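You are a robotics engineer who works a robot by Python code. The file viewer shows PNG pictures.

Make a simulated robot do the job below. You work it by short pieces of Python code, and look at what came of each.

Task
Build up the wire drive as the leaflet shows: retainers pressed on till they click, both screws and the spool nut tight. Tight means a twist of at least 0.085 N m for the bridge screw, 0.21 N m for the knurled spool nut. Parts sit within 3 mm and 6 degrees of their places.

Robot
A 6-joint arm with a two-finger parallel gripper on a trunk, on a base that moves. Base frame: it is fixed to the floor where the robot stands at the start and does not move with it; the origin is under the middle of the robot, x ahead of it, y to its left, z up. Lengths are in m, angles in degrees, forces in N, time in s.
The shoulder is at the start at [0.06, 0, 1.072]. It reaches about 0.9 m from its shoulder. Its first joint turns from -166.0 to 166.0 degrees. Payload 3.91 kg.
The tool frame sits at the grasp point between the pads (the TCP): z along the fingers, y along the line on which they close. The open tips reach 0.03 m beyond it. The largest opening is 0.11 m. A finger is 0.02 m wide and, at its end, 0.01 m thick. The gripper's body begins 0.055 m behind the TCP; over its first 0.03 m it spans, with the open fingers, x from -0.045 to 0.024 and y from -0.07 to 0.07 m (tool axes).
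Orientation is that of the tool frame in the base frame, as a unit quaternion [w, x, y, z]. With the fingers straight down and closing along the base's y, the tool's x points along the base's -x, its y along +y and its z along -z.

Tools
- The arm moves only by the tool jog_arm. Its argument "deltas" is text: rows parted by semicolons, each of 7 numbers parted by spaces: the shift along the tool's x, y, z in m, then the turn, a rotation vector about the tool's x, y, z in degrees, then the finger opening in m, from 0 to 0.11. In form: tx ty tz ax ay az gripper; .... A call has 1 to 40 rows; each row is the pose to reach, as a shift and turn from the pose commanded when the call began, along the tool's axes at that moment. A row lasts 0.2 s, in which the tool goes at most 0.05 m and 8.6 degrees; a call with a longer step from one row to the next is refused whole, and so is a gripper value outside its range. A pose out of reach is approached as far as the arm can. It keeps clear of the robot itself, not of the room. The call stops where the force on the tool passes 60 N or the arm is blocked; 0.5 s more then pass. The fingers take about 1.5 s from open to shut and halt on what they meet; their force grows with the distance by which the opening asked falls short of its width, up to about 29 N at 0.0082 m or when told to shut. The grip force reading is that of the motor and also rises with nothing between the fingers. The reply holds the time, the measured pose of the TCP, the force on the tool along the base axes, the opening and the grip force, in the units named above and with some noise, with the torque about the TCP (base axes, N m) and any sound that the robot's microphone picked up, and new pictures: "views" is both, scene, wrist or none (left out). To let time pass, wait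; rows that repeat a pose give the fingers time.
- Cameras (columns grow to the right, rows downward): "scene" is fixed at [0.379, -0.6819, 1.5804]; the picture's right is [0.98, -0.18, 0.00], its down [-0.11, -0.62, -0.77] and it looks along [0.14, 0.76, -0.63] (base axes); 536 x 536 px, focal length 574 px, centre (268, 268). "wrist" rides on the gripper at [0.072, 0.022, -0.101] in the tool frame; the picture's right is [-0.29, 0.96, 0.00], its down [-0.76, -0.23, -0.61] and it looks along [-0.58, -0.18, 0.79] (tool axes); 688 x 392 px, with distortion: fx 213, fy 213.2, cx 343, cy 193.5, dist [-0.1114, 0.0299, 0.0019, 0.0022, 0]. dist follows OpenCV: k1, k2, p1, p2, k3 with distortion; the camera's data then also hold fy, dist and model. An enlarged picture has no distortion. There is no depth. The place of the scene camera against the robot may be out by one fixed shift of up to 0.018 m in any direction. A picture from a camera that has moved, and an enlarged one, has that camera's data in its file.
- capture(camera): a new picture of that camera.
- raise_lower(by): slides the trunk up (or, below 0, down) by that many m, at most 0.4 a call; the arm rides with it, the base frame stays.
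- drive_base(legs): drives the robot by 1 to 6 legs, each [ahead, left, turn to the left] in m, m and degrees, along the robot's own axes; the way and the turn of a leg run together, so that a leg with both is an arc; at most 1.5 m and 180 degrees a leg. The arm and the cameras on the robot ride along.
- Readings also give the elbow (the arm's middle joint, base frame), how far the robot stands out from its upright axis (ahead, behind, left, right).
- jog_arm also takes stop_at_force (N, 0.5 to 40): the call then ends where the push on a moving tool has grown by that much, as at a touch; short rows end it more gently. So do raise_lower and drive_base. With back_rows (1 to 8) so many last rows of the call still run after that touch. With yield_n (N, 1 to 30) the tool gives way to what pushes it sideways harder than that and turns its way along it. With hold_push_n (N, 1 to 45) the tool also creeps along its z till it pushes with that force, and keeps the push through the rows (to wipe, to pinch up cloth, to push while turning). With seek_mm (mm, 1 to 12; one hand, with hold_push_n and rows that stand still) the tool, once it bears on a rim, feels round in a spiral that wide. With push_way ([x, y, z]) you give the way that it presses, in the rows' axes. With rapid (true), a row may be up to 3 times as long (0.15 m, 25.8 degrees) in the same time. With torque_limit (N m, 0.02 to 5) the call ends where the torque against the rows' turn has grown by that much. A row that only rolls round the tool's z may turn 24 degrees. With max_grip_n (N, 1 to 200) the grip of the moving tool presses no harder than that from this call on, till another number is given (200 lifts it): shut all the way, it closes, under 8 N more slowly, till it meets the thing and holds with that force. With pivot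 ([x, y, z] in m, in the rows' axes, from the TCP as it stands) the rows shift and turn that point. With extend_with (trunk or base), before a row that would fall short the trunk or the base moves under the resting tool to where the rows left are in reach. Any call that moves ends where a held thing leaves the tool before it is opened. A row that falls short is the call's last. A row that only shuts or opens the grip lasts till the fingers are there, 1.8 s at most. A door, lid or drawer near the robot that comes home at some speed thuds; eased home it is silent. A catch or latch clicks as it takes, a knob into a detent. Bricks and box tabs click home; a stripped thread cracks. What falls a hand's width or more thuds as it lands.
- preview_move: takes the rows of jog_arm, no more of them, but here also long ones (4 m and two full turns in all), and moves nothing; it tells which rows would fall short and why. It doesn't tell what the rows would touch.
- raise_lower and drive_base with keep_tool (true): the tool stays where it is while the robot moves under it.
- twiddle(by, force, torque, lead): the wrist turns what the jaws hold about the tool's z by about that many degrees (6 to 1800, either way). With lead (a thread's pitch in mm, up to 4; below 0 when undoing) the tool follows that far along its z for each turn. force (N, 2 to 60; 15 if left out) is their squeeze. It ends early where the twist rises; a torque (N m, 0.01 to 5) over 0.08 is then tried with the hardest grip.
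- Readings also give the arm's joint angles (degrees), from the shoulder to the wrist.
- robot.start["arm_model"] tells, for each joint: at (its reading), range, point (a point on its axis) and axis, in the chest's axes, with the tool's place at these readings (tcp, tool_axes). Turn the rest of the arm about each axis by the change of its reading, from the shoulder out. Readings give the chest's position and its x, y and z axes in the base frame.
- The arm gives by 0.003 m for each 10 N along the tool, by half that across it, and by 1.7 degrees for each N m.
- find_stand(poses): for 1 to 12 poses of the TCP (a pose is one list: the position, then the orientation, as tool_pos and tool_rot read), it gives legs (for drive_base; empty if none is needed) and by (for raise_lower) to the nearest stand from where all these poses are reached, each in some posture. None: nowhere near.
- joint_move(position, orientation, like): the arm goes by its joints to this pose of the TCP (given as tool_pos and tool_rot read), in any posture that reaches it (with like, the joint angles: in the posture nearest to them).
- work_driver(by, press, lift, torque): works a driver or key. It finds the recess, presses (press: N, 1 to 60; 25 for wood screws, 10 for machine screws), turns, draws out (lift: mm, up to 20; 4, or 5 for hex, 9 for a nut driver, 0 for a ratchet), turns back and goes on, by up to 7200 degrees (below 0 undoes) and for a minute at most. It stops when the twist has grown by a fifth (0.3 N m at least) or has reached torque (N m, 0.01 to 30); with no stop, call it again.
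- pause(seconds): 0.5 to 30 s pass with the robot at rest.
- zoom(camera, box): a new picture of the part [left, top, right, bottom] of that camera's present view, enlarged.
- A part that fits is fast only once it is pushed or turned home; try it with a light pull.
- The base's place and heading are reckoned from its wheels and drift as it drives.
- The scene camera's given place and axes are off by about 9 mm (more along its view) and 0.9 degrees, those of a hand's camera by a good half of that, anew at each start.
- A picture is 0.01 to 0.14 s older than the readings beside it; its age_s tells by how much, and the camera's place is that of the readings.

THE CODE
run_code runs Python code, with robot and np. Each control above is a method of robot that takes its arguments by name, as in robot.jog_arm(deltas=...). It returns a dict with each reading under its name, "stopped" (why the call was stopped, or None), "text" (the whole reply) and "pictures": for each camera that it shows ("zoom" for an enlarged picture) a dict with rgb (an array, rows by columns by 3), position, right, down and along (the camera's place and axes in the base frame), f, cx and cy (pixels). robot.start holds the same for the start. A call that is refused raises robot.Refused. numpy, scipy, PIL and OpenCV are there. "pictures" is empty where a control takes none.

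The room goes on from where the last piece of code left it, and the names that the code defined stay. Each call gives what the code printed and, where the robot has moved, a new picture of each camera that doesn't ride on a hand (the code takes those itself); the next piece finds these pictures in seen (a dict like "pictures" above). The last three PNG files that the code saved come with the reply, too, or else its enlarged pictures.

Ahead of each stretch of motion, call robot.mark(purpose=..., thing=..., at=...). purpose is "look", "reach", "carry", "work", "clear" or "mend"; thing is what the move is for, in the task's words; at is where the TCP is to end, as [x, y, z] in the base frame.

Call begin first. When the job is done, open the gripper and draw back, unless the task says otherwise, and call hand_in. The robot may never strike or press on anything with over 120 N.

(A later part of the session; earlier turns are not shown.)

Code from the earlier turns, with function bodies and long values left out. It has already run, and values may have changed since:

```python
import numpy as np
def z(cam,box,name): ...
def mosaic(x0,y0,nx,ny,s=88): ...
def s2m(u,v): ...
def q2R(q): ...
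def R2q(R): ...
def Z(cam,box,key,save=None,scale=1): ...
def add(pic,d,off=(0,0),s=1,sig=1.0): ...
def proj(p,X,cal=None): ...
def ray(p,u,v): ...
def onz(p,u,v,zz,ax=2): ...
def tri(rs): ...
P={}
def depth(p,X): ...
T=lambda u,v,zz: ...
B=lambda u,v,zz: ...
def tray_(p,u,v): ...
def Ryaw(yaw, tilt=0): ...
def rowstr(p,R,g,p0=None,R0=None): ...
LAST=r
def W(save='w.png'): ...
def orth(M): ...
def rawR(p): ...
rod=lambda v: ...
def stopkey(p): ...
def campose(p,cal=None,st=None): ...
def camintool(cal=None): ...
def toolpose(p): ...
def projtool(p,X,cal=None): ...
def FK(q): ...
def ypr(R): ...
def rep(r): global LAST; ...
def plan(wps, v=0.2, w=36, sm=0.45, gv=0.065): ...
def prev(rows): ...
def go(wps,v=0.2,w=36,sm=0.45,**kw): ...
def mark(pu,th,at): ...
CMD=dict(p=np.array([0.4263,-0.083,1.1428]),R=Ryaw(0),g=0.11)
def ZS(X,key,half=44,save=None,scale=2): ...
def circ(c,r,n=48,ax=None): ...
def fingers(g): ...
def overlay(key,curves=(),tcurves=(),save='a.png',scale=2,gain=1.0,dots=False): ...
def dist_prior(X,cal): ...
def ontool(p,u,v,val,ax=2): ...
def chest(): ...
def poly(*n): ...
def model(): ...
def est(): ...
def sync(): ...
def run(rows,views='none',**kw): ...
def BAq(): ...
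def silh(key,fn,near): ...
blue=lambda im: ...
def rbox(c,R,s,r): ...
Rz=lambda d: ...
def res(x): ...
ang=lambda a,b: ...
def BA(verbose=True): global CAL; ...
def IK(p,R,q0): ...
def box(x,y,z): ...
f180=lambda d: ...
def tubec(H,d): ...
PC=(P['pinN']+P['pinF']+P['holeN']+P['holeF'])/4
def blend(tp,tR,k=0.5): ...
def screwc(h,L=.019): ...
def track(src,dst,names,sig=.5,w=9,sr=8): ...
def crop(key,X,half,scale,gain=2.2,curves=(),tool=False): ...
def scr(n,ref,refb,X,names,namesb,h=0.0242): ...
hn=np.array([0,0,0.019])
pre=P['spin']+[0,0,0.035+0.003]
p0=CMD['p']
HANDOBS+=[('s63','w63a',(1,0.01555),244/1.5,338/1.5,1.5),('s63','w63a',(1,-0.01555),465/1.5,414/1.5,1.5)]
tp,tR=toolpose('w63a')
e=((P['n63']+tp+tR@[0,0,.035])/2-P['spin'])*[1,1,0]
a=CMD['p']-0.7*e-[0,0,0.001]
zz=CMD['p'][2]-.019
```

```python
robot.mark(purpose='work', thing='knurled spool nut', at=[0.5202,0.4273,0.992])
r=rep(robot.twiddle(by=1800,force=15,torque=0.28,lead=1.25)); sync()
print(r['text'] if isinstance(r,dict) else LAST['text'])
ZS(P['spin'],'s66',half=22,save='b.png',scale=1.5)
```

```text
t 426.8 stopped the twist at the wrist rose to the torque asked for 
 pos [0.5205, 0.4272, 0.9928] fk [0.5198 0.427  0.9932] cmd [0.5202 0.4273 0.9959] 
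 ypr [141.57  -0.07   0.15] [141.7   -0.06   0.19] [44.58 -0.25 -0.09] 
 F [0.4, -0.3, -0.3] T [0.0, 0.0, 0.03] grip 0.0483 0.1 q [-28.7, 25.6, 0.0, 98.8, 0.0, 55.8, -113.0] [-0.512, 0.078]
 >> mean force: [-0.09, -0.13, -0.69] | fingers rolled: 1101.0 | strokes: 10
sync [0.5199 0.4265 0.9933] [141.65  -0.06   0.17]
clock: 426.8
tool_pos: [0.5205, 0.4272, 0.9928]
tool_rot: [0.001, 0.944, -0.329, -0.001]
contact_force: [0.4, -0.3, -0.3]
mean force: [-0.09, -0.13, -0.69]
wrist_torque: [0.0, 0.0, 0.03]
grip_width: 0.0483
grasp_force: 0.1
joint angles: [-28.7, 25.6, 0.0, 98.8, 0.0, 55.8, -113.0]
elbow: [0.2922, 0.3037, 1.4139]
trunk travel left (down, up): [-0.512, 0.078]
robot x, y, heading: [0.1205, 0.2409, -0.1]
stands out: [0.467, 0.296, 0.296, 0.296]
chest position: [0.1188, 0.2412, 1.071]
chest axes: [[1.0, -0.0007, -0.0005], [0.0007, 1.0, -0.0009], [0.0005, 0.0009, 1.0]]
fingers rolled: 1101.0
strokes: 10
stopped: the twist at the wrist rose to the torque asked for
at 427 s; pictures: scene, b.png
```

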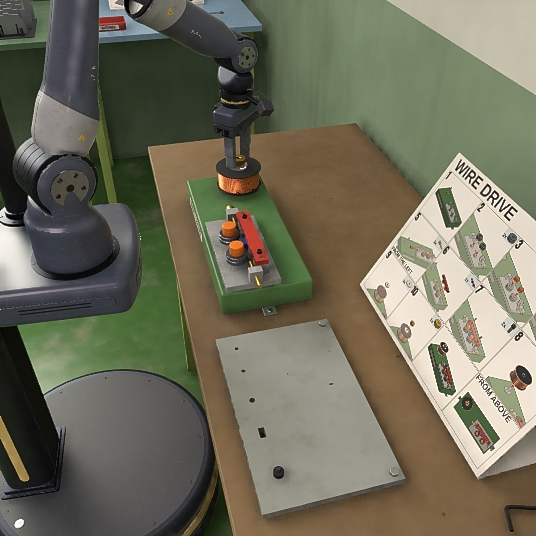

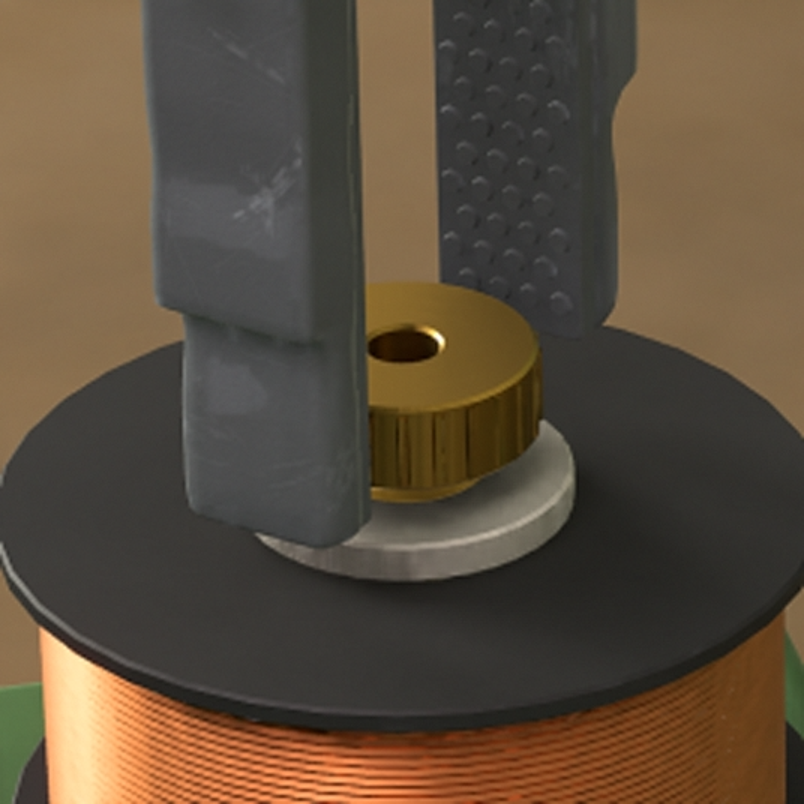

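```python
CMD['g']=LAST['grip_width']
p0=CMD['p'].copy()
p1=p0+np.array([0,0,0.05]); p2=p0+np.array([-0.03,0.0,0.13])
mark('clear','knurled spool nut',p2)
rows=plan([(p1,None,0.055),(p2,None,0.075)])
print(rows if isinstance(rows,str) else len(rows))
r=go([(p1,None,0.055),(p2,None,0.075)])
ZS(P['spin'],'s67',half=30,save='a.png',scale=1.5)
ZS(PC,'s68',half=50,save='b.png',scale=1.8)
w=W()
```

```text
6
t 428.4 stopped None 
 pos [0.4876, 0.4279, 1.1238] fk [0.4877 0.4277 1.1239] cmd [0.4899 0.4265 1.1233] 
 ypr [141.72   0.04   0.11] [141.72   0.04   0.23] [141.65  -0.06   0.17] 
 F [-0.1, -0.1, 0.9] T [0.0, -0.01, 0.02] grip 0.0748 0.0 q [-31.3, 11.4, 0.0, 91.7, -0.1, 77.1, -110.4] [-0.512, 0.078]
 >> joints allow a turn about the tool's z of: [280.0, -60.0]
 est [0.4874 0.4273 1.1241]
at 428 s; pictures: scene, a.png, b.png, w.png
```

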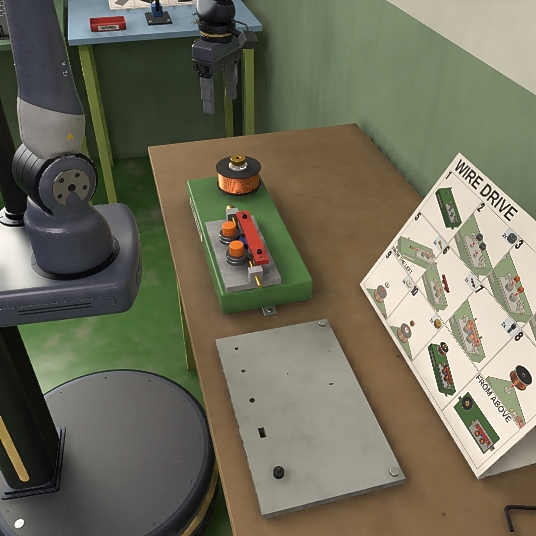

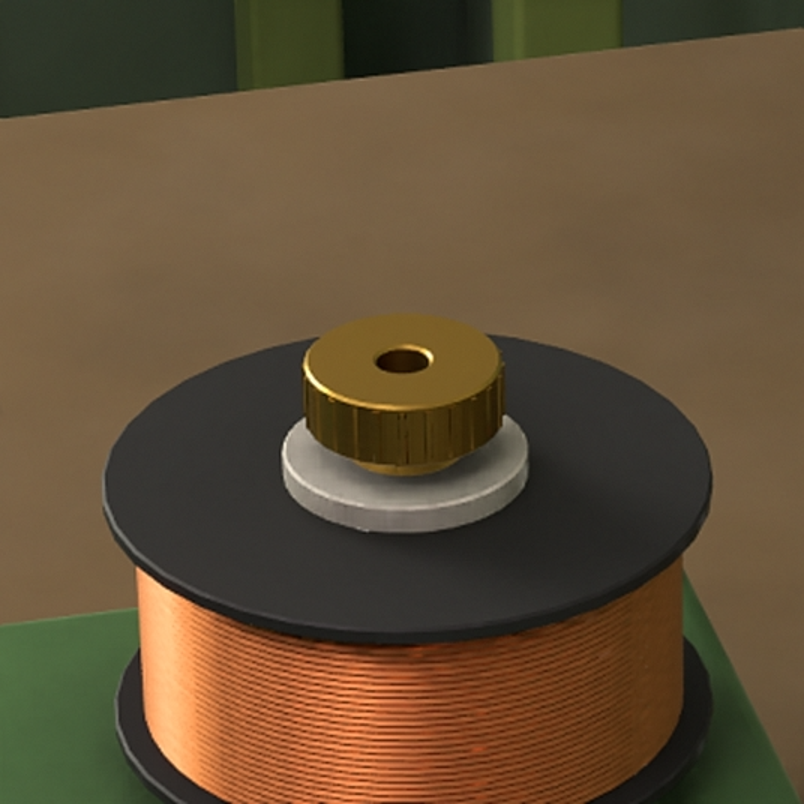

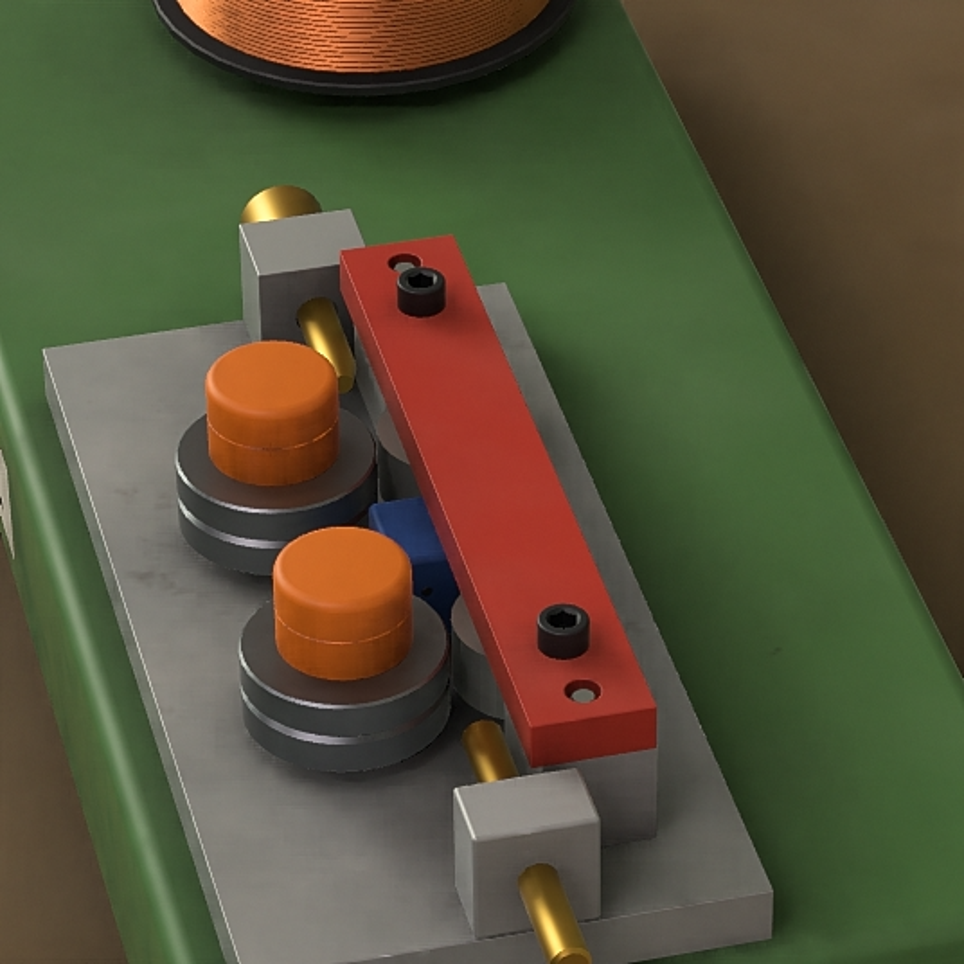

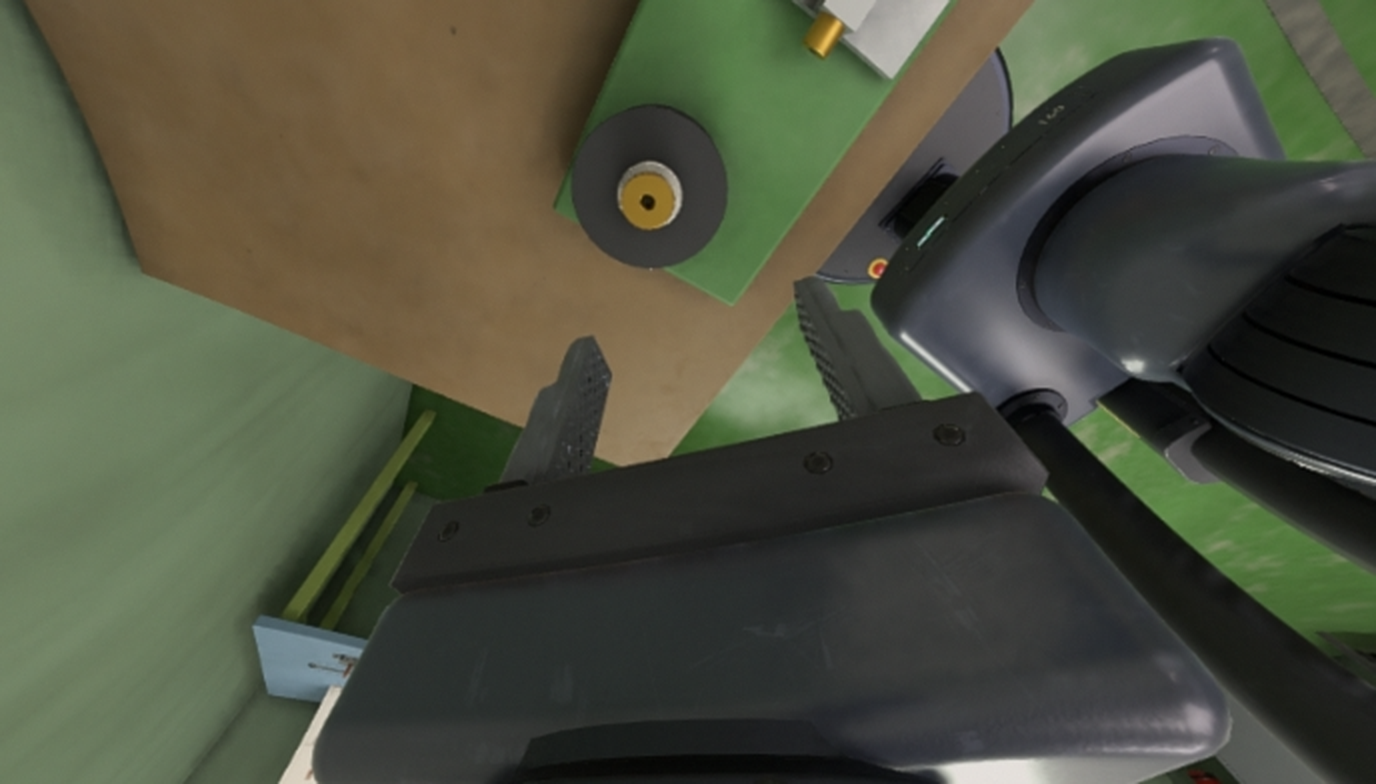

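```python
Z('scene',[205,310,415,520],'s69','a.png',1.6)
Z('scene',[410,330,536,456],'s70','b.png',1.8)
Z('scene',[356,150,536,330],'s71','c.png',1.8)
```

```text
at 428 s; pictures: a.png, b.png, c.png
```

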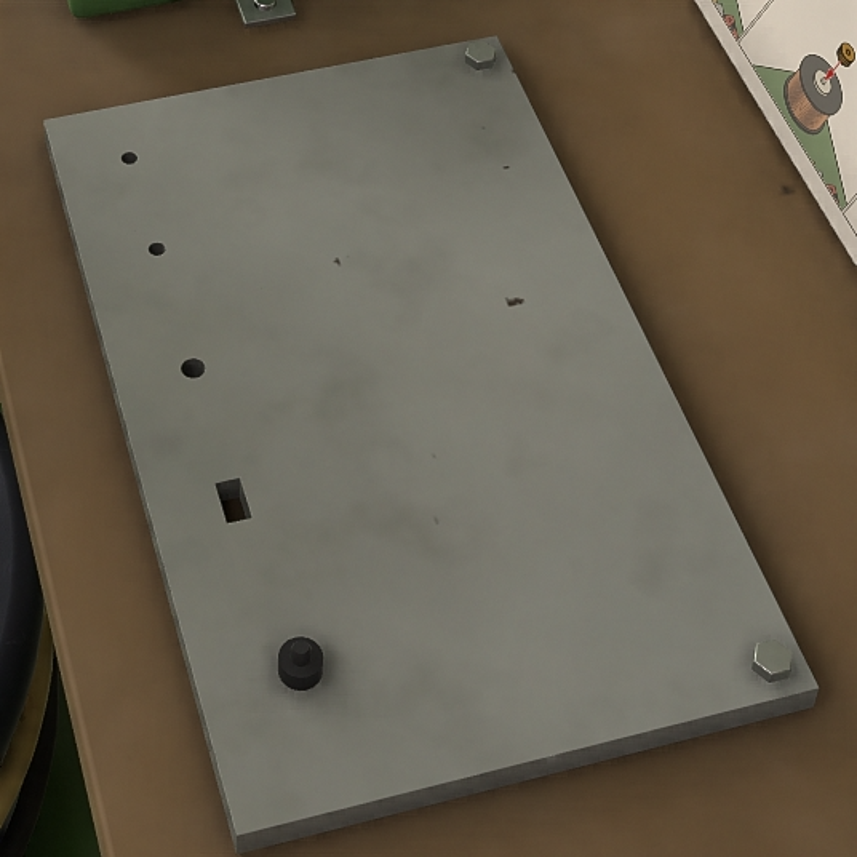

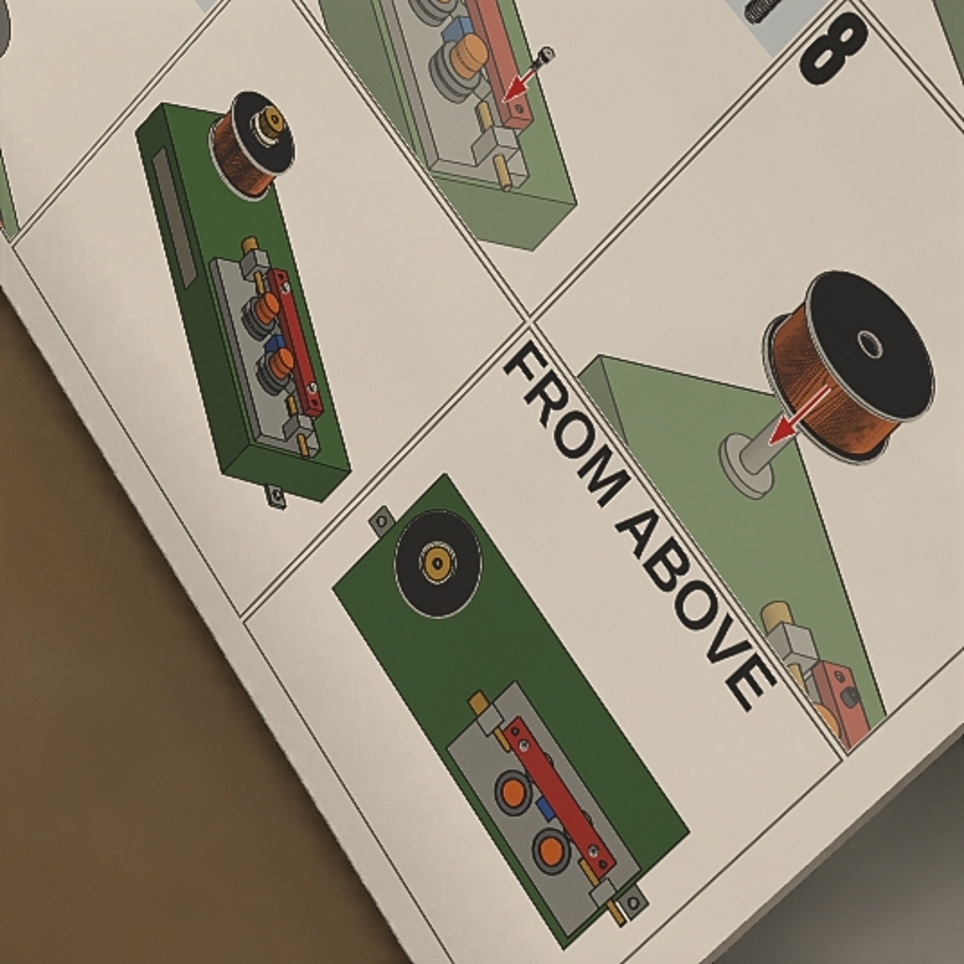

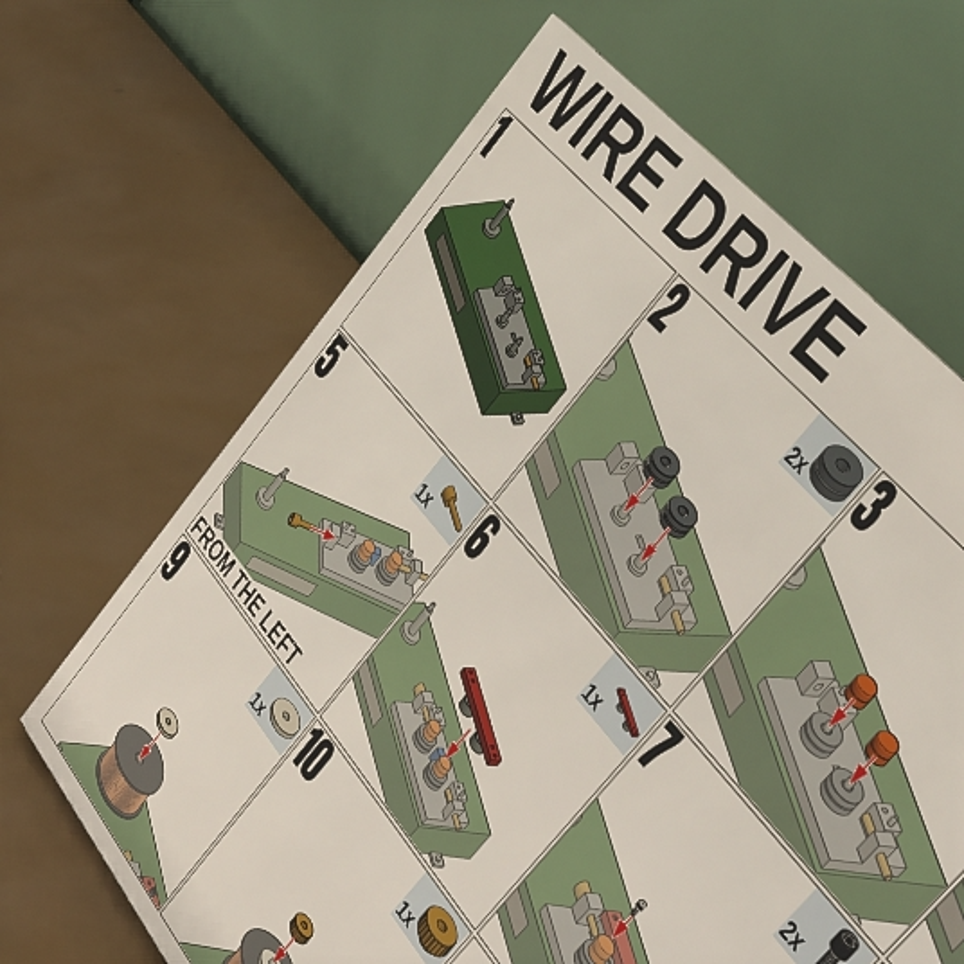

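Request:
hand_in()

```text
Handed in.
```

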